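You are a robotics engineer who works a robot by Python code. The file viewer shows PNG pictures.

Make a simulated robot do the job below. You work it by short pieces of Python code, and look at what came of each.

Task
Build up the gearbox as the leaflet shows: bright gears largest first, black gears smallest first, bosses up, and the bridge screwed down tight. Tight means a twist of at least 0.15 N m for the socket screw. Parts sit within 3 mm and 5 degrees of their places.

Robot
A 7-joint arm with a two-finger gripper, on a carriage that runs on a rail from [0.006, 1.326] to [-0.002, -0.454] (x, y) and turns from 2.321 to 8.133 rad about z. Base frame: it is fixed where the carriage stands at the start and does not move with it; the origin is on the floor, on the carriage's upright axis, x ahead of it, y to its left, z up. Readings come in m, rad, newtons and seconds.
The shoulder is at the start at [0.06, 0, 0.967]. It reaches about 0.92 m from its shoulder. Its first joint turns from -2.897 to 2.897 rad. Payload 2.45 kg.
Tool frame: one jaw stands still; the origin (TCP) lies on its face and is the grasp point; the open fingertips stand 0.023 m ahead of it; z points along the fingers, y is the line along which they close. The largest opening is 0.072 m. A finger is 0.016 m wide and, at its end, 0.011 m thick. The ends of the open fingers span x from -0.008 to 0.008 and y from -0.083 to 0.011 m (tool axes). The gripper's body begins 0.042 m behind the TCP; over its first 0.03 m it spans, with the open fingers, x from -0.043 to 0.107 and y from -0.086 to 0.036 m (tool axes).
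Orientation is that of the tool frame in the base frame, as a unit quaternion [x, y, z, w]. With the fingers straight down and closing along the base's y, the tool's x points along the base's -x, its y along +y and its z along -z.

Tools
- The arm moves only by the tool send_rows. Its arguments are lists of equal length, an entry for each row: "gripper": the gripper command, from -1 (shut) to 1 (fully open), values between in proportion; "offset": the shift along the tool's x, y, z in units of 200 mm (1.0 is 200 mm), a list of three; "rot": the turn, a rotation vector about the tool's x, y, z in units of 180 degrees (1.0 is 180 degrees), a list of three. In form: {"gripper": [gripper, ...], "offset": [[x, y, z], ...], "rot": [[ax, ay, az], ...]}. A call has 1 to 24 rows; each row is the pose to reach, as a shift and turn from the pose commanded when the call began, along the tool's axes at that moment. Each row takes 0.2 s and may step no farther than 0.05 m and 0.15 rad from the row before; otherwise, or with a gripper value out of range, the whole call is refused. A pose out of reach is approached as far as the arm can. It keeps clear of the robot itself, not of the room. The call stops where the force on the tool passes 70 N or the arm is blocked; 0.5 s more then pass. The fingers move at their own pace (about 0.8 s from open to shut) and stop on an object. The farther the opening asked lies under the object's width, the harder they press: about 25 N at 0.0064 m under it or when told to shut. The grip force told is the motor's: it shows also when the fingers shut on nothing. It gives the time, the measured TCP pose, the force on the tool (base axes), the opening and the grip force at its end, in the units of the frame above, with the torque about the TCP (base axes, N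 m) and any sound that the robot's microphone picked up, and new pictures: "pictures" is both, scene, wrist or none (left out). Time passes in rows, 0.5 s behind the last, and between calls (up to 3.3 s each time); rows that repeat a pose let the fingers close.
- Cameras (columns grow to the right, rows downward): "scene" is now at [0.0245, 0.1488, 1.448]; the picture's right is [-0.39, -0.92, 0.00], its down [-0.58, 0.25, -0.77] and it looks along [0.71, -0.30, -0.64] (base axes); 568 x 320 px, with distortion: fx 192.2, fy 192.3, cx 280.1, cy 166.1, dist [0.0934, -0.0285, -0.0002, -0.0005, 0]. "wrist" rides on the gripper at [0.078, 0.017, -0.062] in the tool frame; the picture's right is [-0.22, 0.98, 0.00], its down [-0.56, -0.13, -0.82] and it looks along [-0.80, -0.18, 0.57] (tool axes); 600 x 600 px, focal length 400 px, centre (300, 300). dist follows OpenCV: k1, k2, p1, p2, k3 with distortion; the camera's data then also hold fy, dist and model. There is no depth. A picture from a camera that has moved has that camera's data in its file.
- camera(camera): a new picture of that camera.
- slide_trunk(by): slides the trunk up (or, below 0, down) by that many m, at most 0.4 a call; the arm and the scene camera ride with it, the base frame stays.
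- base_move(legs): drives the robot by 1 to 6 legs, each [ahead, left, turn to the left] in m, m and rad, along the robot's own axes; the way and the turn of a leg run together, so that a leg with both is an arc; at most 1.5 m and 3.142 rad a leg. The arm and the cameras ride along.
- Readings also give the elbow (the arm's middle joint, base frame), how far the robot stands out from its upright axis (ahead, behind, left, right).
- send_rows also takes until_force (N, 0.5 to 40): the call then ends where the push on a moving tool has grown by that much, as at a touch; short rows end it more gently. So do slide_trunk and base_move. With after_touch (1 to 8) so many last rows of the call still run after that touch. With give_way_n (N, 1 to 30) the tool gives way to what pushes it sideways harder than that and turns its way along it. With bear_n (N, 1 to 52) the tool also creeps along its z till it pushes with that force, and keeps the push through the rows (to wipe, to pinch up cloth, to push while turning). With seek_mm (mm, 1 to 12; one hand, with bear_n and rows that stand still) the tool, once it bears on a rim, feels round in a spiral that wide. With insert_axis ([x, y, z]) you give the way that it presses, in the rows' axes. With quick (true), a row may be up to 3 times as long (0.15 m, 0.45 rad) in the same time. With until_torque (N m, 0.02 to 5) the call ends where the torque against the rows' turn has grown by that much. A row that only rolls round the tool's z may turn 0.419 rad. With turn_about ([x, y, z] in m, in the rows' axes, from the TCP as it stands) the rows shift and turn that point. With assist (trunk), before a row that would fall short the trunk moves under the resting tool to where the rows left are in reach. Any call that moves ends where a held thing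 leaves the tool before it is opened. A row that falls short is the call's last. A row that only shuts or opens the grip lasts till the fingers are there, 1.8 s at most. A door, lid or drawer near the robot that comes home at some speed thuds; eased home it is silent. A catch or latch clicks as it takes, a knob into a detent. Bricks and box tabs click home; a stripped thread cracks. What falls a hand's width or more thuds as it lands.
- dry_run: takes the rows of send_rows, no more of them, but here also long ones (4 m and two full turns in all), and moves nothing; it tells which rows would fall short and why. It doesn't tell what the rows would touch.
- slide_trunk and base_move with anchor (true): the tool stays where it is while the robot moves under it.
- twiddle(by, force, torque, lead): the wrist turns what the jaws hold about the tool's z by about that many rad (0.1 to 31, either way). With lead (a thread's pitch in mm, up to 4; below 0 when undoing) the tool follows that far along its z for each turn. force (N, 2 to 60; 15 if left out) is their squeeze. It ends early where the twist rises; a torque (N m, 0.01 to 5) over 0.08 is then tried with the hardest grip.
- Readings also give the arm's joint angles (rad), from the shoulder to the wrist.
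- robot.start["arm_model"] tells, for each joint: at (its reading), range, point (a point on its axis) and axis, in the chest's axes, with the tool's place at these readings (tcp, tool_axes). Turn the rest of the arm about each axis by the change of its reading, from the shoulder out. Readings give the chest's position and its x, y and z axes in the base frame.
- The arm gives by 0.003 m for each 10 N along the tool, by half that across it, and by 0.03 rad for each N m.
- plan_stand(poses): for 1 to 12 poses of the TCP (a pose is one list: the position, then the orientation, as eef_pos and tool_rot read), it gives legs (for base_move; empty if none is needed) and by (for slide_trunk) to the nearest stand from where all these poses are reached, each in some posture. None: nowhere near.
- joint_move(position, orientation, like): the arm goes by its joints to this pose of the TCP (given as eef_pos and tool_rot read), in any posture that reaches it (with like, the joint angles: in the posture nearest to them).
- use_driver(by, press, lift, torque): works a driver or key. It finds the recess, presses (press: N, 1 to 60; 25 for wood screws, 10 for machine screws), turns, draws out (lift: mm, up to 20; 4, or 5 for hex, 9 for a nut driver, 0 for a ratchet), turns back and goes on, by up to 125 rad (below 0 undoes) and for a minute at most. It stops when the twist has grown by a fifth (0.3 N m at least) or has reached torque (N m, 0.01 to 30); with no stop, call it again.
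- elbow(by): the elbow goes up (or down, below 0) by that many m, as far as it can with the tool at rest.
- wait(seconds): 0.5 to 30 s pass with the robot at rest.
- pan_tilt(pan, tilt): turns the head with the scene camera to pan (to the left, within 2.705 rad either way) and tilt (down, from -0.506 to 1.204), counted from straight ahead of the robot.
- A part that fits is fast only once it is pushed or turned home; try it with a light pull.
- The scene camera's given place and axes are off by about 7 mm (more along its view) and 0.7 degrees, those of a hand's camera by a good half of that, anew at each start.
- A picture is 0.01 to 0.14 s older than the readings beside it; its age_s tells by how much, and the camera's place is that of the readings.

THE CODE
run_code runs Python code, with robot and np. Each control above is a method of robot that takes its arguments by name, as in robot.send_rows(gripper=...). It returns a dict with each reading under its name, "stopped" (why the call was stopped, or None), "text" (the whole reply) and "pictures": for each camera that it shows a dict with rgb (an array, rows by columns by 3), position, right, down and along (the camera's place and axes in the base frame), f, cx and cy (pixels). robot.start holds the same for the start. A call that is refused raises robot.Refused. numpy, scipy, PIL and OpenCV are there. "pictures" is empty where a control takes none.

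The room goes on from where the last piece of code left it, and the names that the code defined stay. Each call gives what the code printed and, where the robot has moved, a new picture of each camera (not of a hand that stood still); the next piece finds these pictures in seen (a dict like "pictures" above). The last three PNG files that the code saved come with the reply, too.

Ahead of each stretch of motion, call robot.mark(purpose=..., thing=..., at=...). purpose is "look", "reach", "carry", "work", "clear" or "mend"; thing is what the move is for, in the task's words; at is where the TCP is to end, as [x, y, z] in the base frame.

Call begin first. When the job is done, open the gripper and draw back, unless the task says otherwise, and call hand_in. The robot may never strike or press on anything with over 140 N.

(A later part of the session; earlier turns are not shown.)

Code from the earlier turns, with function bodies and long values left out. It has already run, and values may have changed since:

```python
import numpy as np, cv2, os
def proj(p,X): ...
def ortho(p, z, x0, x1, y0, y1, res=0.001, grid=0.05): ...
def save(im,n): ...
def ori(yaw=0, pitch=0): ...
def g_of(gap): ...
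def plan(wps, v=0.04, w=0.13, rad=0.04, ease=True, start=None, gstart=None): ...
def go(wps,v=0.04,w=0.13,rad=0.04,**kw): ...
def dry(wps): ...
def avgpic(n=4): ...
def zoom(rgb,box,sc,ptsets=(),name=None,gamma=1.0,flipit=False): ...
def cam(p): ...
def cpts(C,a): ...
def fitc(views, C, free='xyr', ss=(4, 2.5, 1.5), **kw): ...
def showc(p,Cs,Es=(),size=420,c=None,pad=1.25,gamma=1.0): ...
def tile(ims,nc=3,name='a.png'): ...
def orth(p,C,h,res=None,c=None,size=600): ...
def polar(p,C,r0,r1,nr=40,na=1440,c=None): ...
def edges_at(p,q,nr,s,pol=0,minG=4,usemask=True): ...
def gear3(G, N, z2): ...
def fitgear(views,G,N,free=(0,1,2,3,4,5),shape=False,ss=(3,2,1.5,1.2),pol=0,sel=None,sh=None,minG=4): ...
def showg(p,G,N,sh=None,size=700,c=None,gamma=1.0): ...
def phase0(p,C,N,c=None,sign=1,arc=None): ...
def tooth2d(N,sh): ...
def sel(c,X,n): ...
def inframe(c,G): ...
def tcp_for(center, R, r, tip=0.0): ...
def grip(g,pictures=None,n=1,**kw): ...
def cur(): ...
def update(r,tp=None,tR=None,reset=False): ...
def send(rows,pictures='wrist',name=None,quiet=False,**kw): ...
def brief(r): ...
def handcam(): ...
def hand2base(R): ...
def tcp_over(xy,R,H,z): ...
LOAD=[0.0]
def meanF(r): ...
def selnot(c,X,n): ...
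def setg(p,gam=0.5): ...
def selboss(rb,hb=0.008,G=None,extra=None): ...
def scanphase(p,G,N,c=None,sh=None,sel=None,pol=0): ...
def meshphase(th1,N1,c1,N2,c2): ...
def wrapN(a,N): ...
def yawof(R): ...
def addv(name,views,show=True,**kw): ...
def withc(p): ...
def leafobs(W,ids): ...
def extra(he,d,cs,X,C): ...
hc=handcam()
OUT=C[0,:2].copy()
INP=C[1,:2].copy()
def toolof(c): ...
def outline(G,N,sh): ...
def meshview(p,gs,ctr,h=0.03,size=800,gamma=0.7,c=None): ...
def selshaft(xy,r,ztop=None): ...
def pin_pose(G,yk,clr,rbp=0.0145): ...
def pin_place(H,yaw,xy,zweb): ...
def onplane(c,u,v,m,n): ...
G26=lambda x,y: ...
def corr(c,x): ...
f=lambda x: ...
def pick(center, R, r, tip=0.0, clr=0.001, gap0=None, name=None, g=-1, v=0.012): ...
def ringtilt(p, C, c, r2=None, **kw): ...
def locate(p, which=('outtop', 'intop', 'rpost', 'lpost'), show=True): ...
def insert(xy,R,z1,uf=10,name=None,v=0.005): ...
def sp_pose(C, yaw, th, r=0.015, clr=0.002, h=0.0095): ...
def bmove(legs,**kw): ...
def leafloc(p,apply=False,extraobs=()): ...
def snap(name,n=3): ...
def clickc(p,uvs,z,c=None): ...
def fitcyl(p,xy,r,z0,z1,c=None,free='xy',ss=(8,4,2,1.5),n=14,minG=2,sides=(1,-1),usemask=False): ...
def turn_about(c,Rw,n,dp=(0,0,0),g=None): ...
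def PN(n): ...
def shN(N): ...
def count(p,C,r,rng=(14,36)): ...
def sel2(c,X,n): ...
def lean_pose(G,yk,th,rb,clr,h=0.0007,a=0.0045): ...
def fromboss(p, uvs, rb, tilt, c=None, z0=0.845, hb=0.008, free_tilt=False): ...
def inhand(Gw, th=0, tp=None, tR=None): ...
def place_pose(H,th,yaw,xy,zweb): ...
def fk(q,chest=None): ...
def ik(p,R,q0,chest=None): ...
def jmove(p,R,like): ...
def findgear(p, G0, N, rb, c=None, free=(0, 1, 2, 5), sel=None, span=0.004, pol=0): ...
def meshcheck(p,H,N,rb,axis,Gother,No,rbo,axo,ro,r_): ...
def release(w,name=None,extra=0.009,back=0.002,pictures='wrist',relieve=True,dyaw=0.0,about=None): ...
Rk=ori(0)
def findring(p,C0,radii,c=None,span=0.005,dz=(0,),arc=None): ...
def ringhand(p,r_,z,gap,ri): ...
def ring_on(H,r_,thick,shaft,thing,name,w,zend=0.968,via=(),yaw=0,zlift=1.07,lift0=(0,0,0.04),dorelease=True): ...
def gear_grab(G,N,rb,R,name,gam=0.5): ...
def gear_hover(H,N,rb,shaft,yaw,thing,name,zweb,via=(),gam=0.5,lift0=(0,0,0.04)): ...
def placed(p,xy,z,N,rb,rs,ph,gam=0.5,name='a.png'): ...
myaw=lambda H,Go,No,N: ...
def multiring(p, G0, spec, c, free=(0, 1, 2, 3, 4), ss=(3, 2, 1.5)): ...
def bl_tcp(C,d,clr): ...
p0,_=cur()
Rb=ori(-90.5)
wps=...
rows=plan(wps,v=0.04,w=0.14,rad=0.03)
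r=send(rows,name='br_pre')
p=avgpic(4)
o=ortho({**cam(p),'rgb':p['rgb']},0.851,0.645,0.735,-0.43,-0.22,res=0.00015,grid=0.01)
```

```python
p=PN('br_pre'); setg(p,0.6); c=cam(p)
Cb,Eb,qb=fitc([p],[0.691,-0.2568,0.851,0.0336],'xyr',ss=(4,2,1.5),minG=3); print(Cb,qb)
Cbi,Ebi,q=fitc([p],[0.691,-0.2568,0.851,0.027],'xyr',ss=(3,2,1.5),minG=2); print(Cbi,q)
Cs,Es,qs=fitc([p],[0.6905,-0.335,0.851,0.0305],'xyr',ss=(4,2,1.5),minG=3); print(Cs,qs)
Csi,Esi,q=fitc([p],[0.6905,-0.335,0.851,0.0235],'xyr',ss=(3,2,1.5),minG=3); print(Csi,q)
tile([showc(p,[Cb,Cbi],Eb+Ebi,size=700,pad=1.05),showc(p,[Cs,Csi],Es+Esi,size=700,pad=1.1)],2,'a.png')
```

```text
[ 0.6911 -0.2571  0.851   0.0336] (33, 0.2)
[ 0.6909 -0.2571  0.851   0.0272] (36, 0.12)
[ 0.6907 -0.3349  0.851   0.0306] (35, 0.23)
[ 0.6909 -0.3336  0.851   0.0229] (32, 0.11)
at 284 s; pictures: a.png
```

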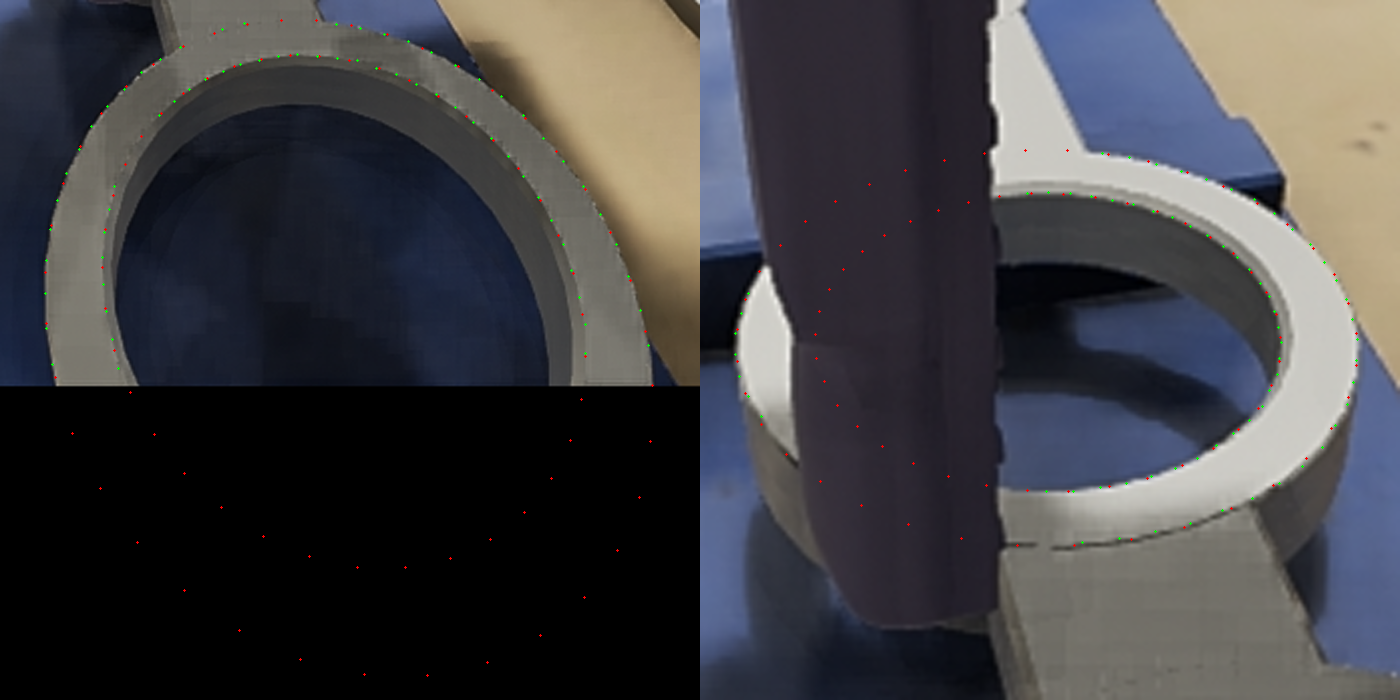

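```python
Rb=ori(-90.35)
r=go([((0.7046,-0.2977,0.872),Rb,g_of(0.036)),((0.7038,-0.2977,0.8615),Rb,g_of(0.034))],v=0.012,rad=0.005,pictures=None)
if not r['stopped'] and np.linalg.norm(r['contact_force'])<5:
    r=grip(-1,pictures='wrist',name='br_g'); p=avgpic(4)
    save(cv2.resize(np.ascontiguousarray(p['rgb'][::-1,::-1]),None,fx=2,fy=2,interpolation=cv2.INTER_CUBIC),'b.png')
```

```text
t 284.9 pos [ 0.7049 -0.2969  0.8617] est [ 0.7042 -0.2974  0.8616] rpy [  0.08  -0.08 -90.32] F [0.8, 0.2, 0.0] T [0.03, -0.02, -0.03] gap 0.0332 gf 0.0 stop None
t 285.7 pos [ 0.7048 -0.2969  0.8618] est [ 0.7043 -0.2975  0.8616] rpy [  0.08  -0.08 -90.32] F [-0.5, 0.0, -0.2] T [0.02, 0.02, -0.01] gap 0.0235 gf 24.4 stop None
   | mean force: [-0.86, -0.07, 0.24]
at 286 s; pictures: scene, wrist, b.png
```

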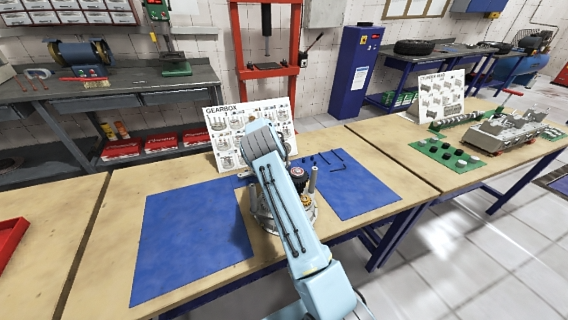

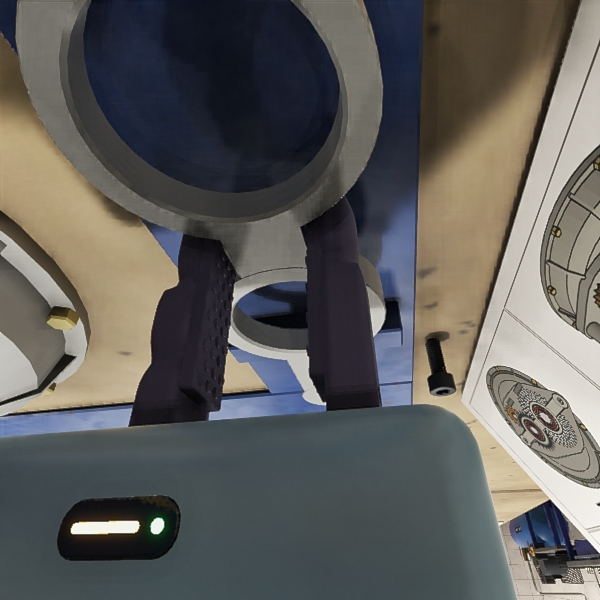

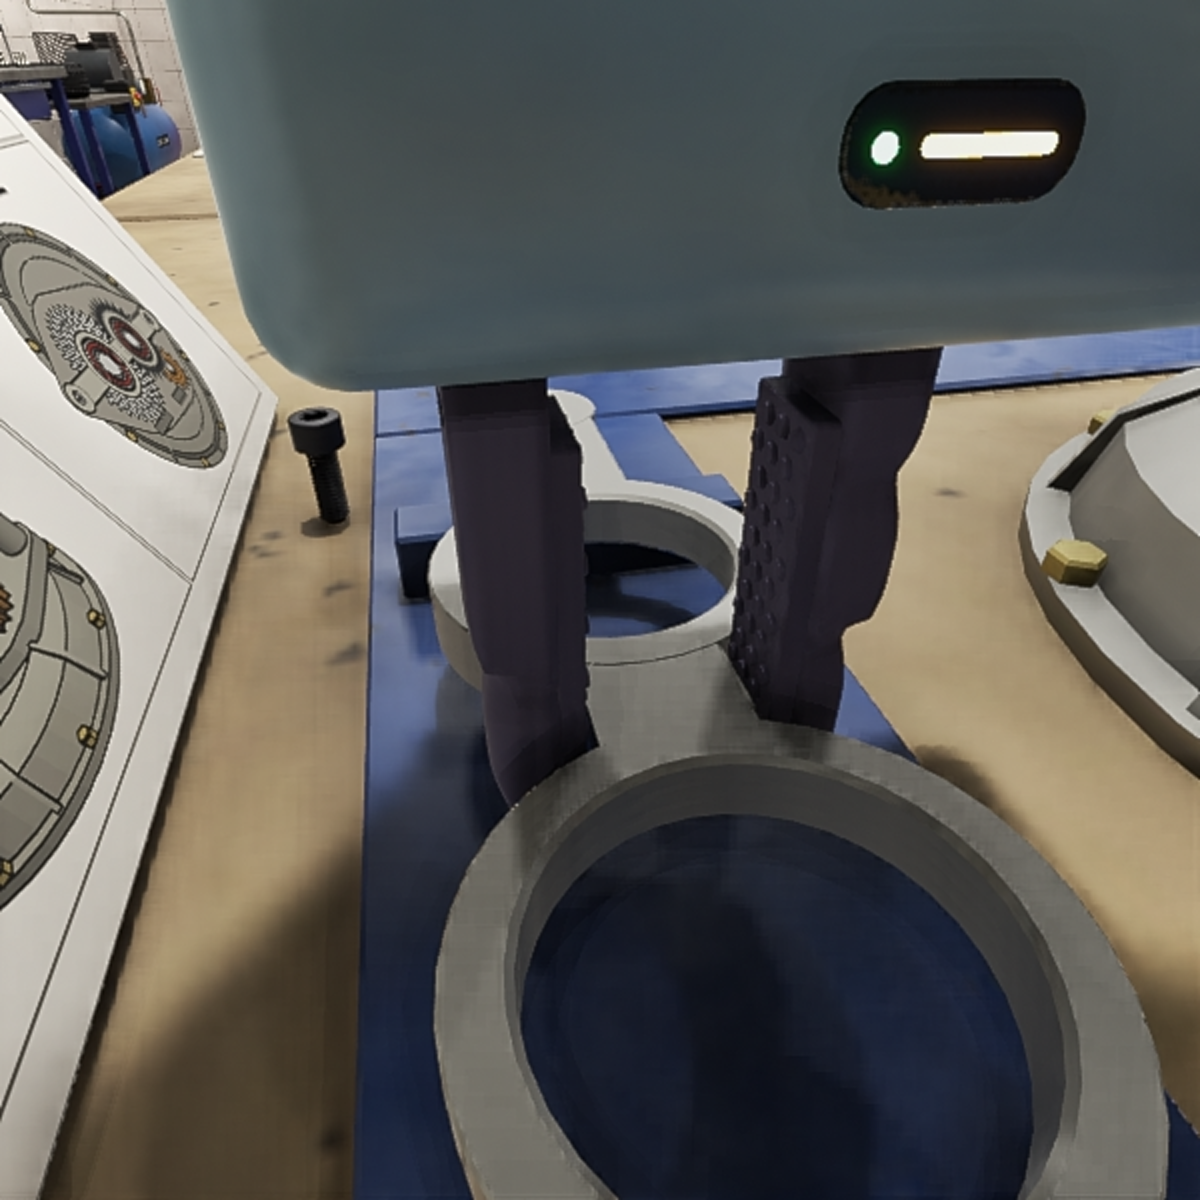

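```python
p=PN('br_g'); setg(p,0.6)
Hb,Eb,qb=fitc([p],[-0.0405,-0.012,-0.0106,0.0336],'xyr',ss=(5,2,1.5),minG=3,c=hc); print(Hb,qb)
Hbi,Ebi,q=fitc([p],[Hb[0],Hb[1],-0.0106,0.0272],'xyr',ss=(3,2,1.5),minG=2,c=hc); print(Hbi,q)
Hs,Es,qs=fitc([p],[0.0373,-0.012,-0.0106,0.0306],'xy',ss=(4,2,1.5),minG=3,c=hc); print(Hs,qs)
tile([showc(p,[Hb,Hbi],Eb+Ebi,size=700,pad=1.05,c=hc),showc(p,[Hs],Es,size=700,pad=1.1,c=hc)],2,'a.png')
Rb=ori(-90.25)
tg=tcp_over(OUT,Rb,Hb,1.037); print(tg)
p0,_=cur()
wps=[(p0+[0,0,0.05],Rb),((0.655,-0.2975,1.035),Rb),((0.53,tg[1],1.062),Rb),((tg[0],tg[1],1.058),Rb),(tg,Rb)]
dry(wps)
rows=plan(wps,v=0.035,rad=0.04)
for r_ in rows: print(r_[0].round(3))
```

```text
[-0.0407 -0.0117 -0.0106  0.0337] (25, 0.18)
[-0.0405 -0.0119 -0.0106  0.0272] (37, 0.16)
[ 0.0374 -0.0116 -0.0106  0.0306] (21, 0.28)
[ 0.4796 -0.2977  1.037 ]
every row is in reach
[ 0.704 -0.297  0.88 ]
[ 0.7   -0.297  0.915]
[ 0.692 -0.297  0.943]
[ 0.68  -0.297  0.973]
[ 0.667 -0.297  1.004]
[ 0.649 -0.298  1.027]
[ 0.623 -0.298  1.041]
[ 0.592 -0.298  1.049]
[ 0.56  -0.298  1.055]
[ 0.53  -0.298  1.06 ]
[ 0.496 -0.298  1.059]
[ 0.48  -0.298  1.048]
[ 0.48  -0.298  1.037]
at 286 s; pictures: scene, wrist, a.png
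```

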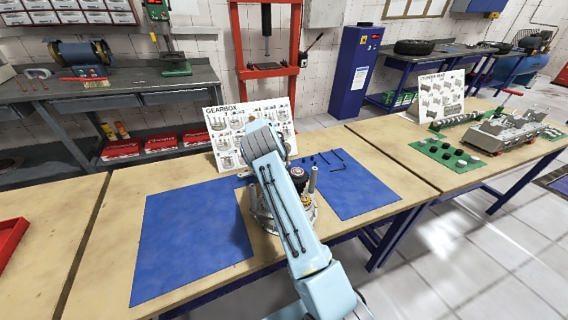

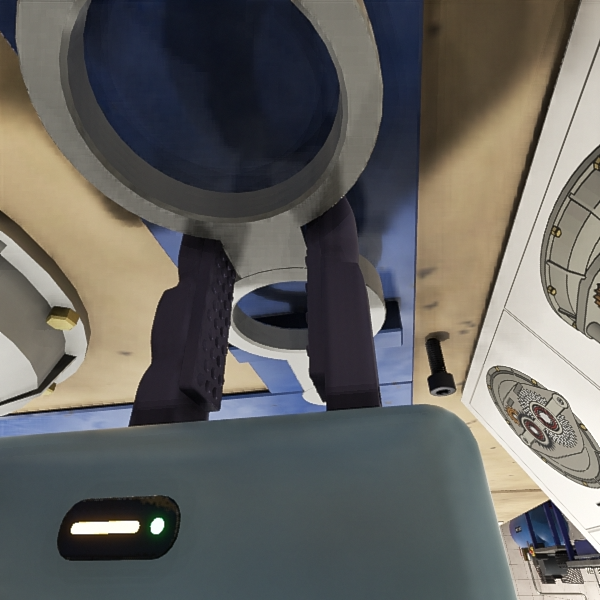

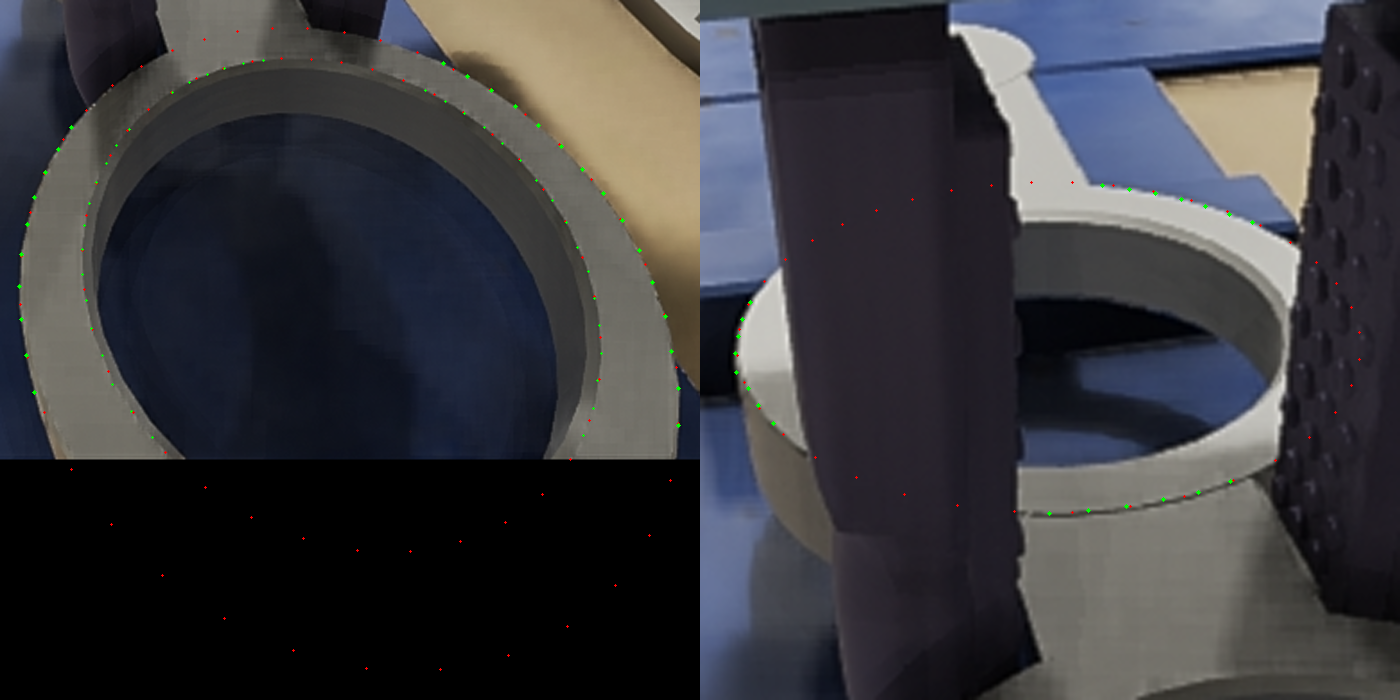

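```python
robot.mark(purpose='carry',thing='bridge',at=[0.4796,-0.2977,1.0116])
r=send(rows+[rows[-1]]*2,name='br_h'); p=avgpic(5); print(r['joint angles'])
save(cv2.resize(np.ascontiguousarray(p['rgb'][::-1,::-1]),None,fx=2,fy=2,interpolation=cv2.INTER_CUBIC),'b.png')
```

```text
t 288.8 pos [ 0.4799 -0.2978  1.0365] est [ 0.4802 -0.2982  1.0371] rpy [  0.08  -0.24 -90.32] F [-0.4, -0.7, -2.2] T [-0.02, 0.01, -0.01] gap 0.0235 gf 25.2 stop None
   | mean force: [0.16, 0.04, -2.24]
[-0.325, 0.276, -0.621, 1.883, -0.154, 1.218, 0.873]
at 289 s; pictures: scene, wrist, b.png
```

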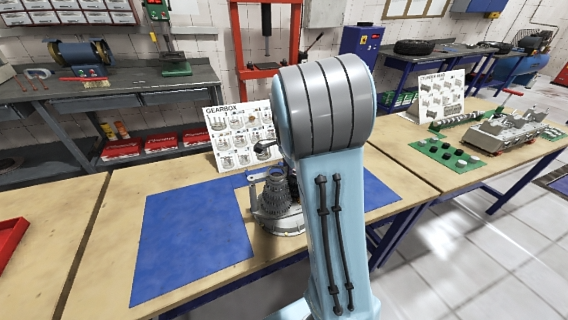

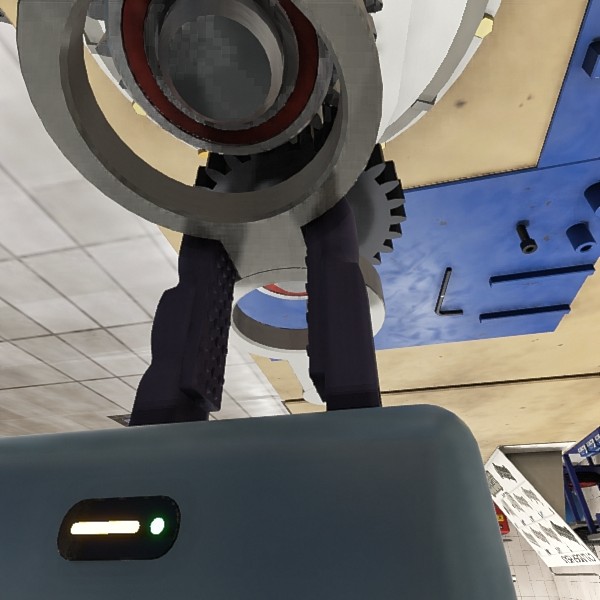

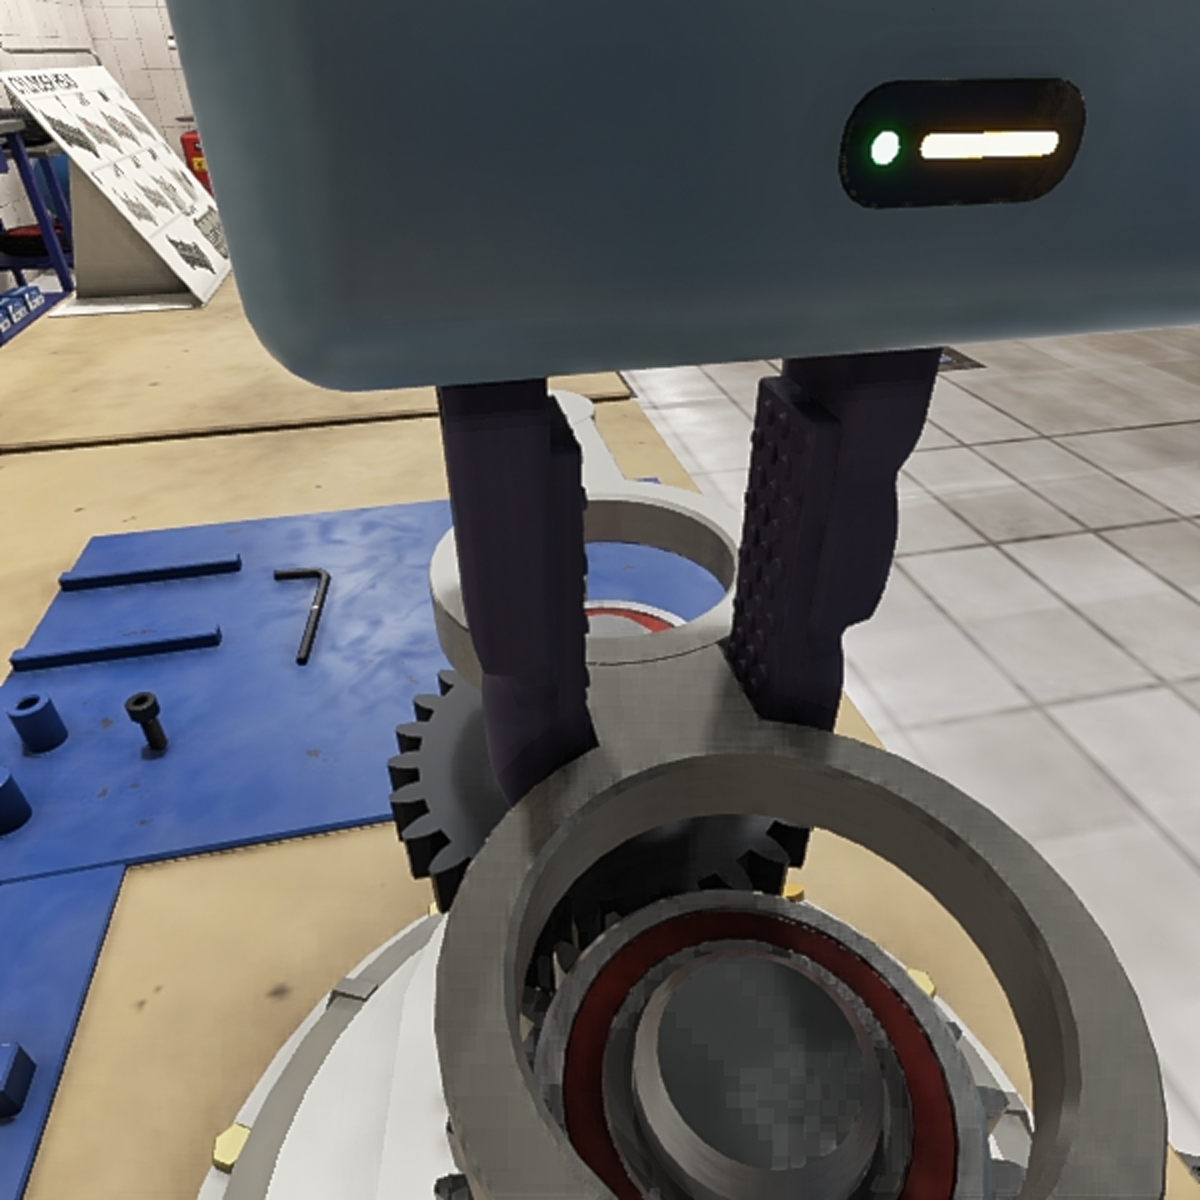

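```python
LOAD[0]=2.24
p=PN('br_h'); setg(p,0.6); c=cam(p)
Hb2,Eb,qb=fitc([p],Hb,'xy',ss=(3,2,1.5),minG=3,c=hc); print(Hb2,qb)
Hs2,Es,qs=fitc([p],Hs,'xy',ss=(3,2,1.5),minG=3,c=hc); print(Hs2,qs)
C1,E1,q=fitc([p],[OUT[0],OUT[1],1.001,0.0224],'xyr',ss=(5,2,1.5),minG=3); print('red out',C1,q)
C2,E2,q=fitc([p],[OUT[0],OUT[1],1.0071,0.0115],'xy',ss=(5,2,1.5),minG=2); print('top',C2,q)
C3,E3,q=fitc([p],[INP[0],INP[1],1.001,0.0192],'x',ss=(4,2,1.5),minG=3,arc=(135,200),usemask=False); print('in red',C3,q)
tile([showc(p,[C1,C2],E1+E2,size=700,pad=1.2,gamma=0.6),showc(p,[C3,[INP[0],INP[1],1.0071,0.0086]],E3,size=700,pad=1.2,gamma=0.7)],2,'a.png')
tp,tR=toolof(c)
print('rings now',tp+hand2base(tR).apply(Hb2[:3]),tp+hand2base(tR).apply(Hs2[:3]))
```

```text
[-0.0408 -0.0117 -0.0106  0.0337] (26, 0.22)
[ 0.0374 -0.0118 -0.0106  0.0306] (19, 0.24)
red out [ 0.4684 -0.2572  1.001   0.0224] (39, 0.18)
top [ 0.4686 -0.257   1.0071  0.0115] (55, 0.23)
in red [ 0.4672 -0.335   1.001   0.0192] (58, 0.42)
rings now [ 0.4687 -0.2574  1.0259] [ 0.4682 -0.3356  1.0262]
at 289 s; pictures: a.png
```

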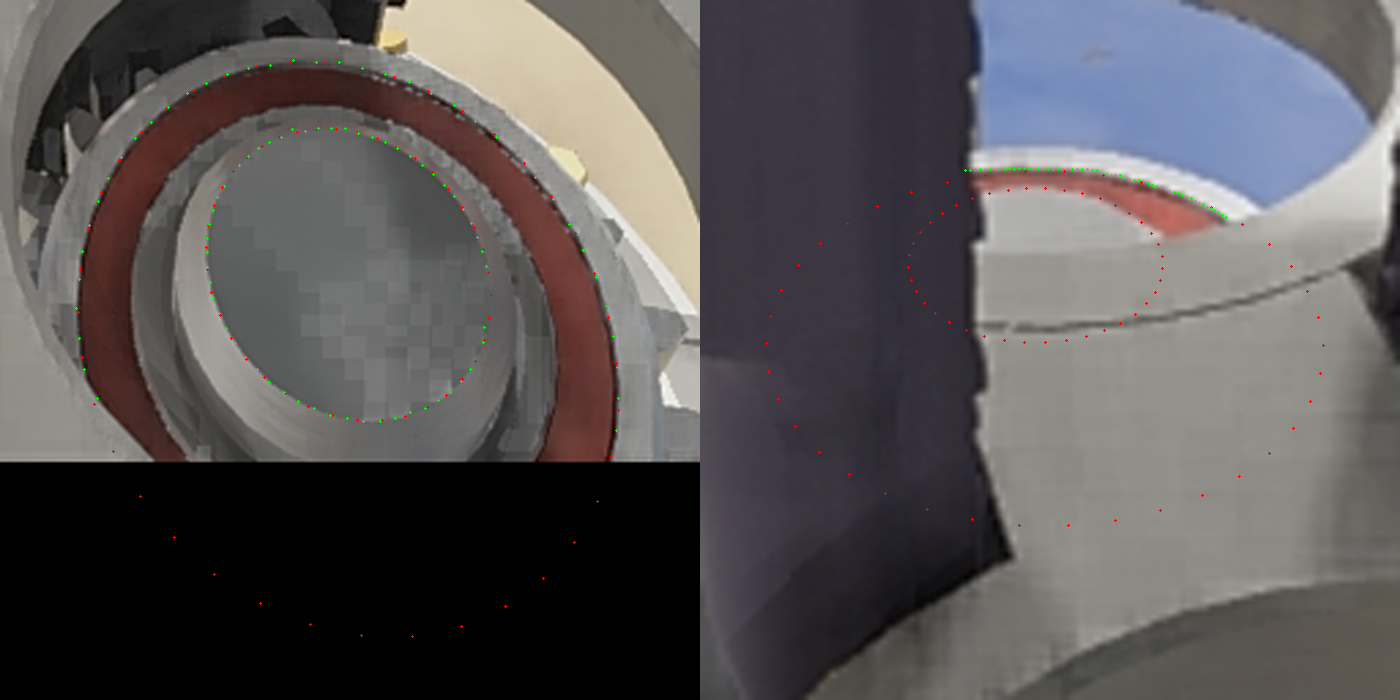

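```python
p0,_=cur()
xy=p0[:2]+[-0.0003,0.0003]; Rb=ori(-90.3)
r=insert(xy,Rb,1.0095,uf=9,name='br_in',v=0.005); p=avgpic(5)
save(cv2.resize(np.ascontiguousarray(p['rgb'][::-1,::-1]),None,fx=2,fy=2,interpolation=cv2.INTER_CUBIC),'b.png')
```

```text
t 290.8 pos [ 0.4798 -0.2978  1.0142] est [ 0.4796 -0.298   1.0137] rpy [  0.08  -0.08 -90.32] F [1.3, 0.0, -0.4] T [0.0, 0.02, -0.04] gap 0.0235 gf 24.9 stop stopped in row 7: the force on the tool changed by as much as was asked; the commanded pose now lies on the row's line, as far along as the tool got
   | stopped in row 7: the force on the tool changed by as much as was asked; the commanded pose now lies on the row's line, as far along as the tool got
at 291 s; pictures: scene, wrist, b.png
```

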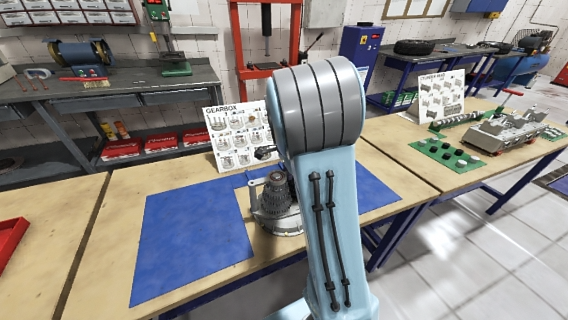

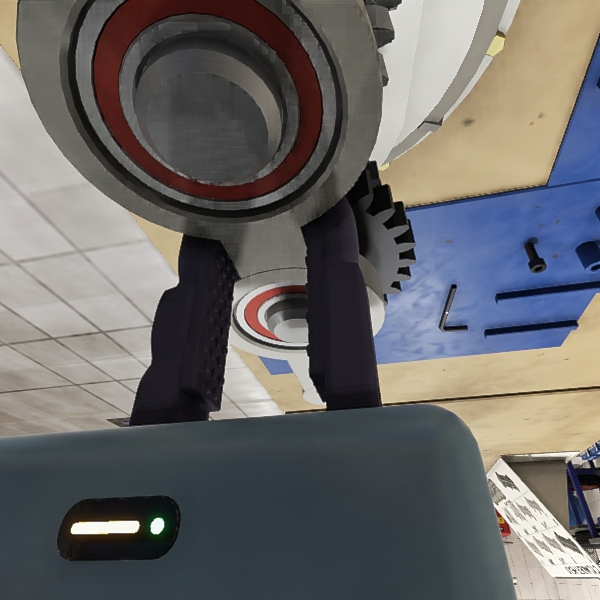

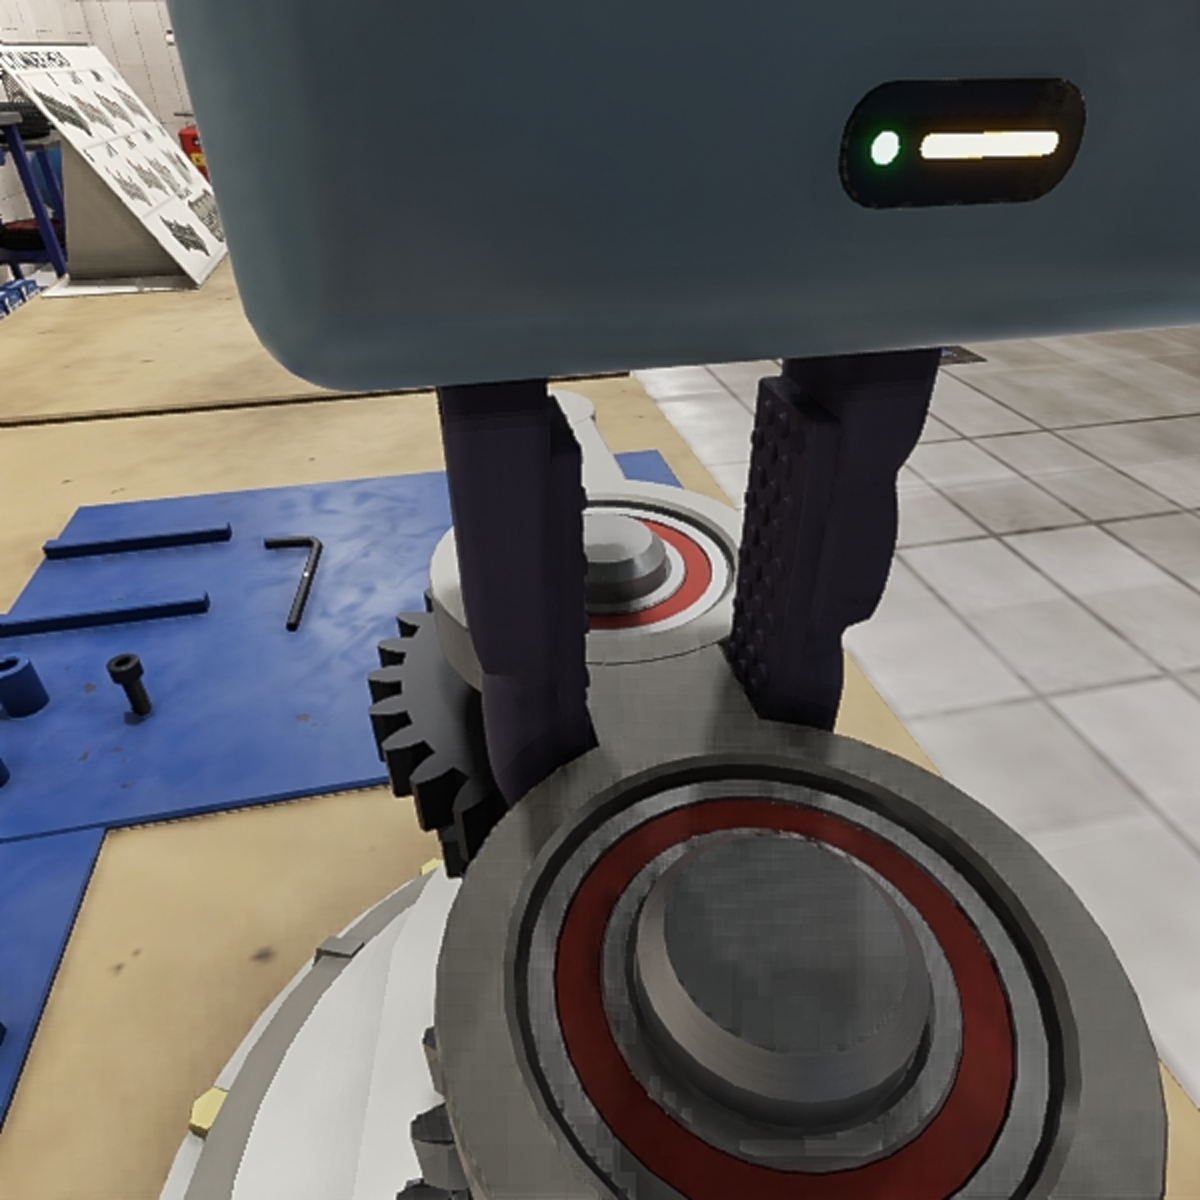

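```python
ims=[]
A0=np.array([0.7467,-0.4223,0.849]); B0=np.array([0.642,-0.535,0.854])
def crop(p,X,h=32,size=480,gamma=0.6,pts=()):
    c=cam(p); m=proj(c,X)[0].round().astype(int)
    big=cv2.copyMakeBorder(p['rgb'],400,400,400,400,cv2.BORDER_CONSTANT)
    return cv2.resize(zoom(big,(m[0]+400-h,m[1]+400-h,m[0]+400+h,m[1]+400+h),size/(2*h),[(proj(c,P)+400,(255,0,0)) for P in pts],gamma=gamma,flipit=True),(size,size))
a=np.arange(24)*2*np.pi/24
def screwpts(T,L=0.029): return [np.vstack([cpts(np.r_[T,0.0065],a),cpts(np.r_[T-[0,0,0.008],0.0065],a),cpts(np.r_[T-[0,0,L],0.0034],a)])]
for nm,X in(('br_pre',A0),('br_g',A0),('brg_in_after',A0),('br_h',B0),('br_in',B0),('bs_pre',B0)):
    ims.append(crop(PN(nm),X-[0,0,0.014],h=38 if nm in('br_pre','br_g','bs_pre') else 24,pts=screwpts(X)))
tile(ims,3,'a.png')
```

```text
at 291 s; pictures: a.png
```

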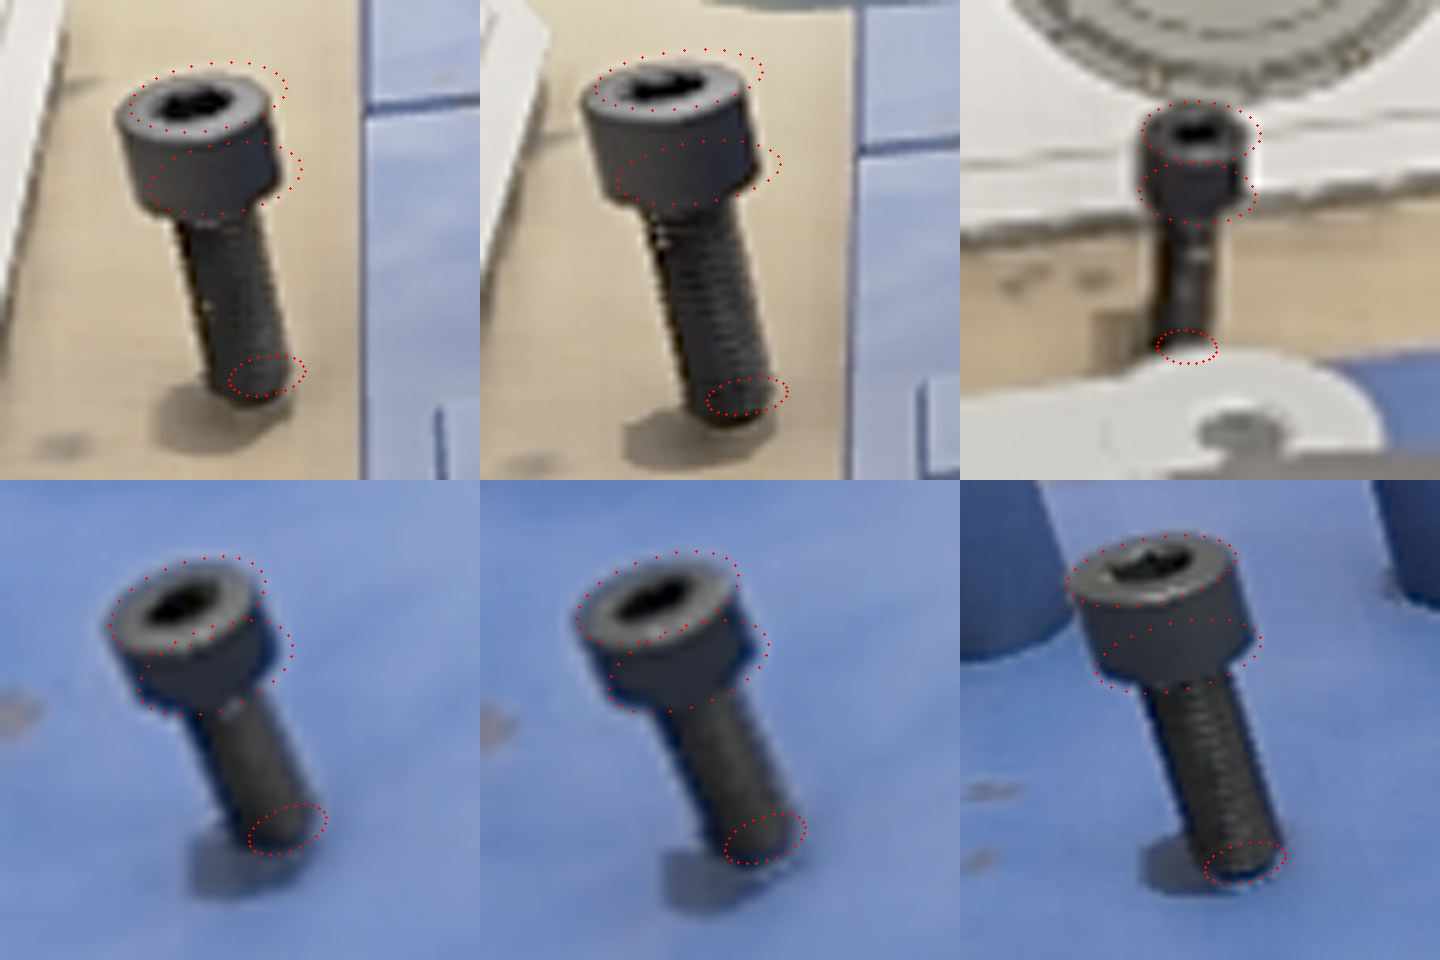

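```python
robot.mark(purpose='clear',thing='bridge',at=[0.482,-0.298,1.06])
r=release(0.024,name='br_rel',extra=0.008,back=0.002)
p=avgpic(4)
save(cv2.resize(np.ascontiguousarray(p['rgb'][::-1,::-1]),None,fx=2,fy=2,interpolation=cv2.INTER_CUBIC),'b.png')
p0,_=cur(); Ra=ori(-90)
wps=[(p0+[0,0,0.045],Rb,g_of(0.032)),((0.62,-0.37,1.04),Ra,g_of(0.026)),((0.7570,-0.4215,0.945),Ra,g_of(0.024)),((0.7570,-0.4215,0.886),Ra,g_of(0.024))]
dry(wps+[((0.755,-0.4215,0.864),Ra)])
```

```text
t 292.4 pos [ 0.4819 -0.2973  1.0143] est [ 0.4822 -0.2978  1.0141] rpy [  0.08  -0.08 -90.32] F [-0.6, -0.4, 0.5] T [0.02, 0.0, 0.0] gap 0.0316 gf 0.1 stop None
would fall short: row 3, 4 (row 3: the arm is stretched; short by 0.012 m and 0.0 rad; another posture of the arm reaches the last pose; with assist the robot looks for a place from which the rows are in reach)
at 292 s; pictures: scene, wrist, b.png
```

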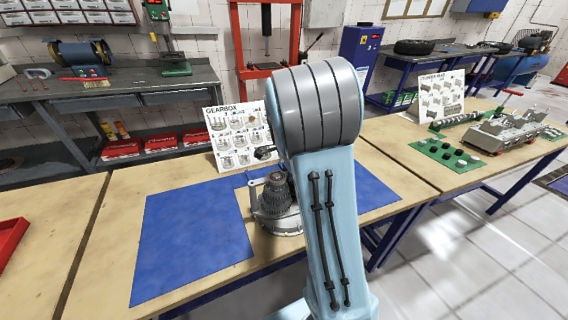

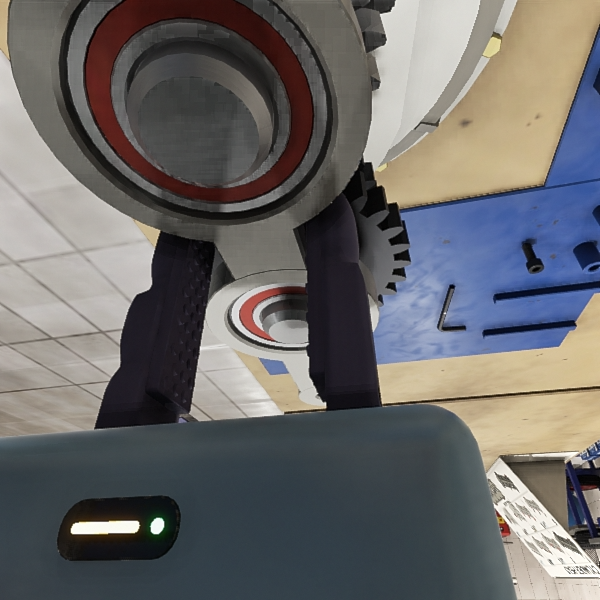

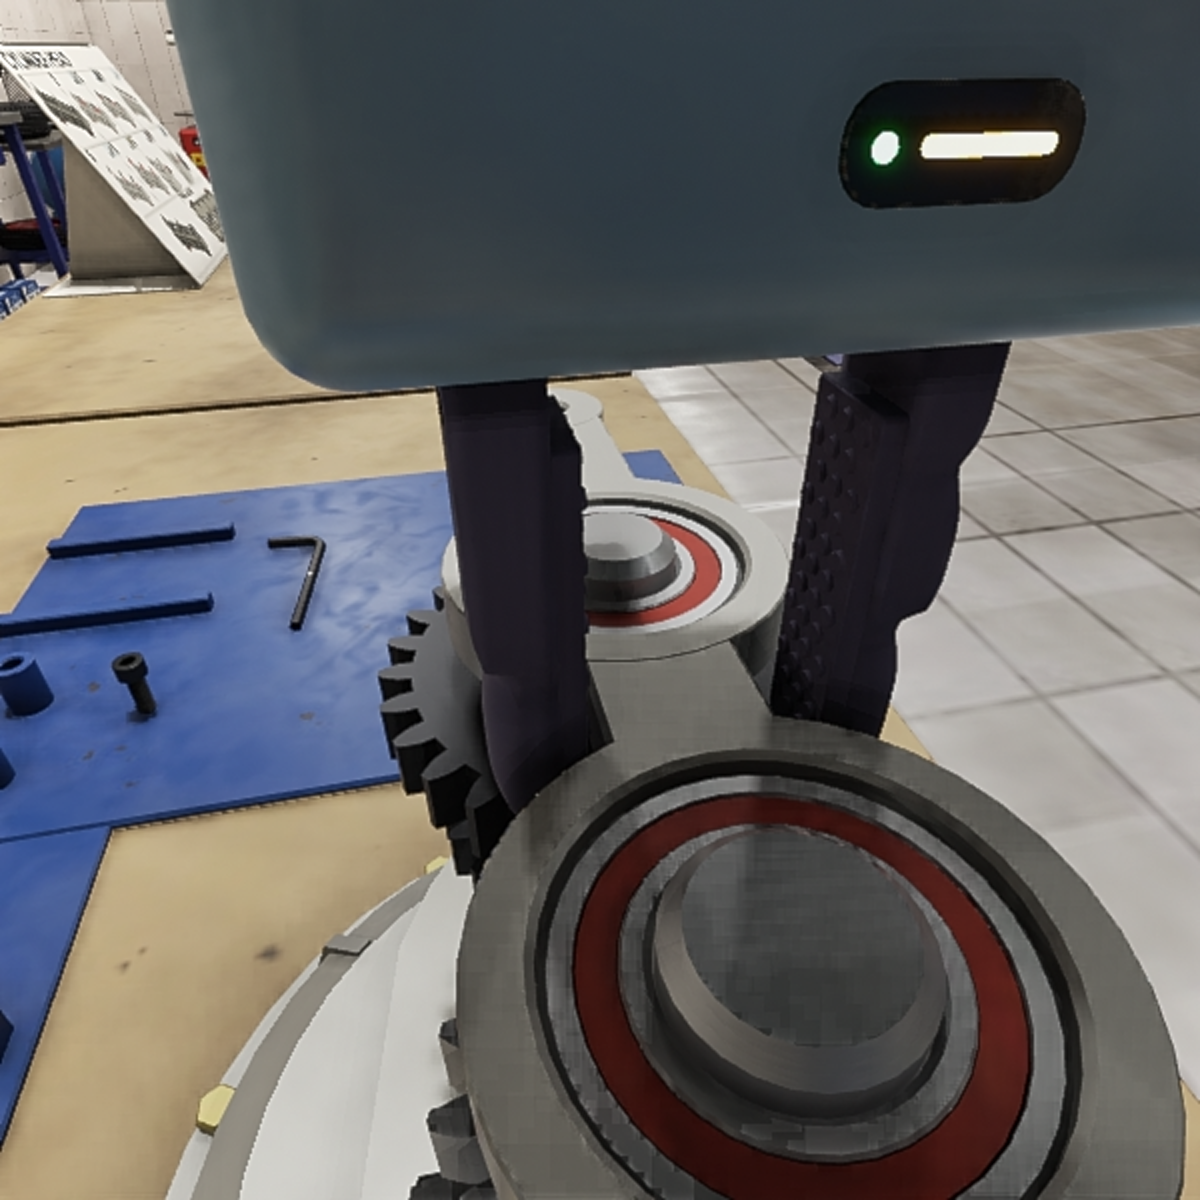

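```python
p0,_=cur()
r=go([(p0+[0,0,0.045],Rb,g_of(0.030))],v=0.025,name='br_up')
p=avgpic(3)
save(cv2.resize(np.ascontiguousarray(p['rgb'][::-1,::-1]),None,fx=2,fy=2,interpolation=cv2.INTER_CUBIC),'b.png')
robot.mark(purpose='reach',thing='socket screw',at=[0.755,-0.4215,0.865])
r=bmove([[0,-0.12,0]])
p=snap('sa_way')
save(cv2.resize(np.ascontiguousarray(p['rgb'][::-1,::-1]),None,fx=2,fy=2,interpolation=cv2.INTER_CUBIC),'c.png')
p0,_=cur()
wps=[((0.60,-0.42,1.045),Ra,g_of(0.026)),((0.7570,-0.4215,0.93),Ra,g_of(0.024)),((0.7570,-0.4215,0.886),Ra,g_of(0.024))]
dry(wps+[((0.755,-0.4215,0.864),Ra)])
```

```text
t 293.5 pos [ 0.4822 -0.2983  1.059 ] est [ 0.4821 -0.298   1.0588] rpy [  0.08  -0.08 -90.32] F [0.1, -0.1, -0.5] T [-0.02, -0.01, 0.0] gap 0.0297 gf 0.0 stop None
t 294.9 pos [ 0.4832 -0.4171  1.0589] est [ 0.4832 -0.4171  1.0589] rpy [  0.08  -0.08 -90.32] F [0.3, 0.6, 0.7] T [0.0, 0.0, 0.02] gap 0.0297 gf 0.2 stop None
[-0.0012, -0.3387, 0.003] [-0.326, 0.257, -0.62, 1.833, -0.197, 1.297, 0.866]
every row is in reach
at 295 s; pictures: scene, wrist, b.png, c.png
```

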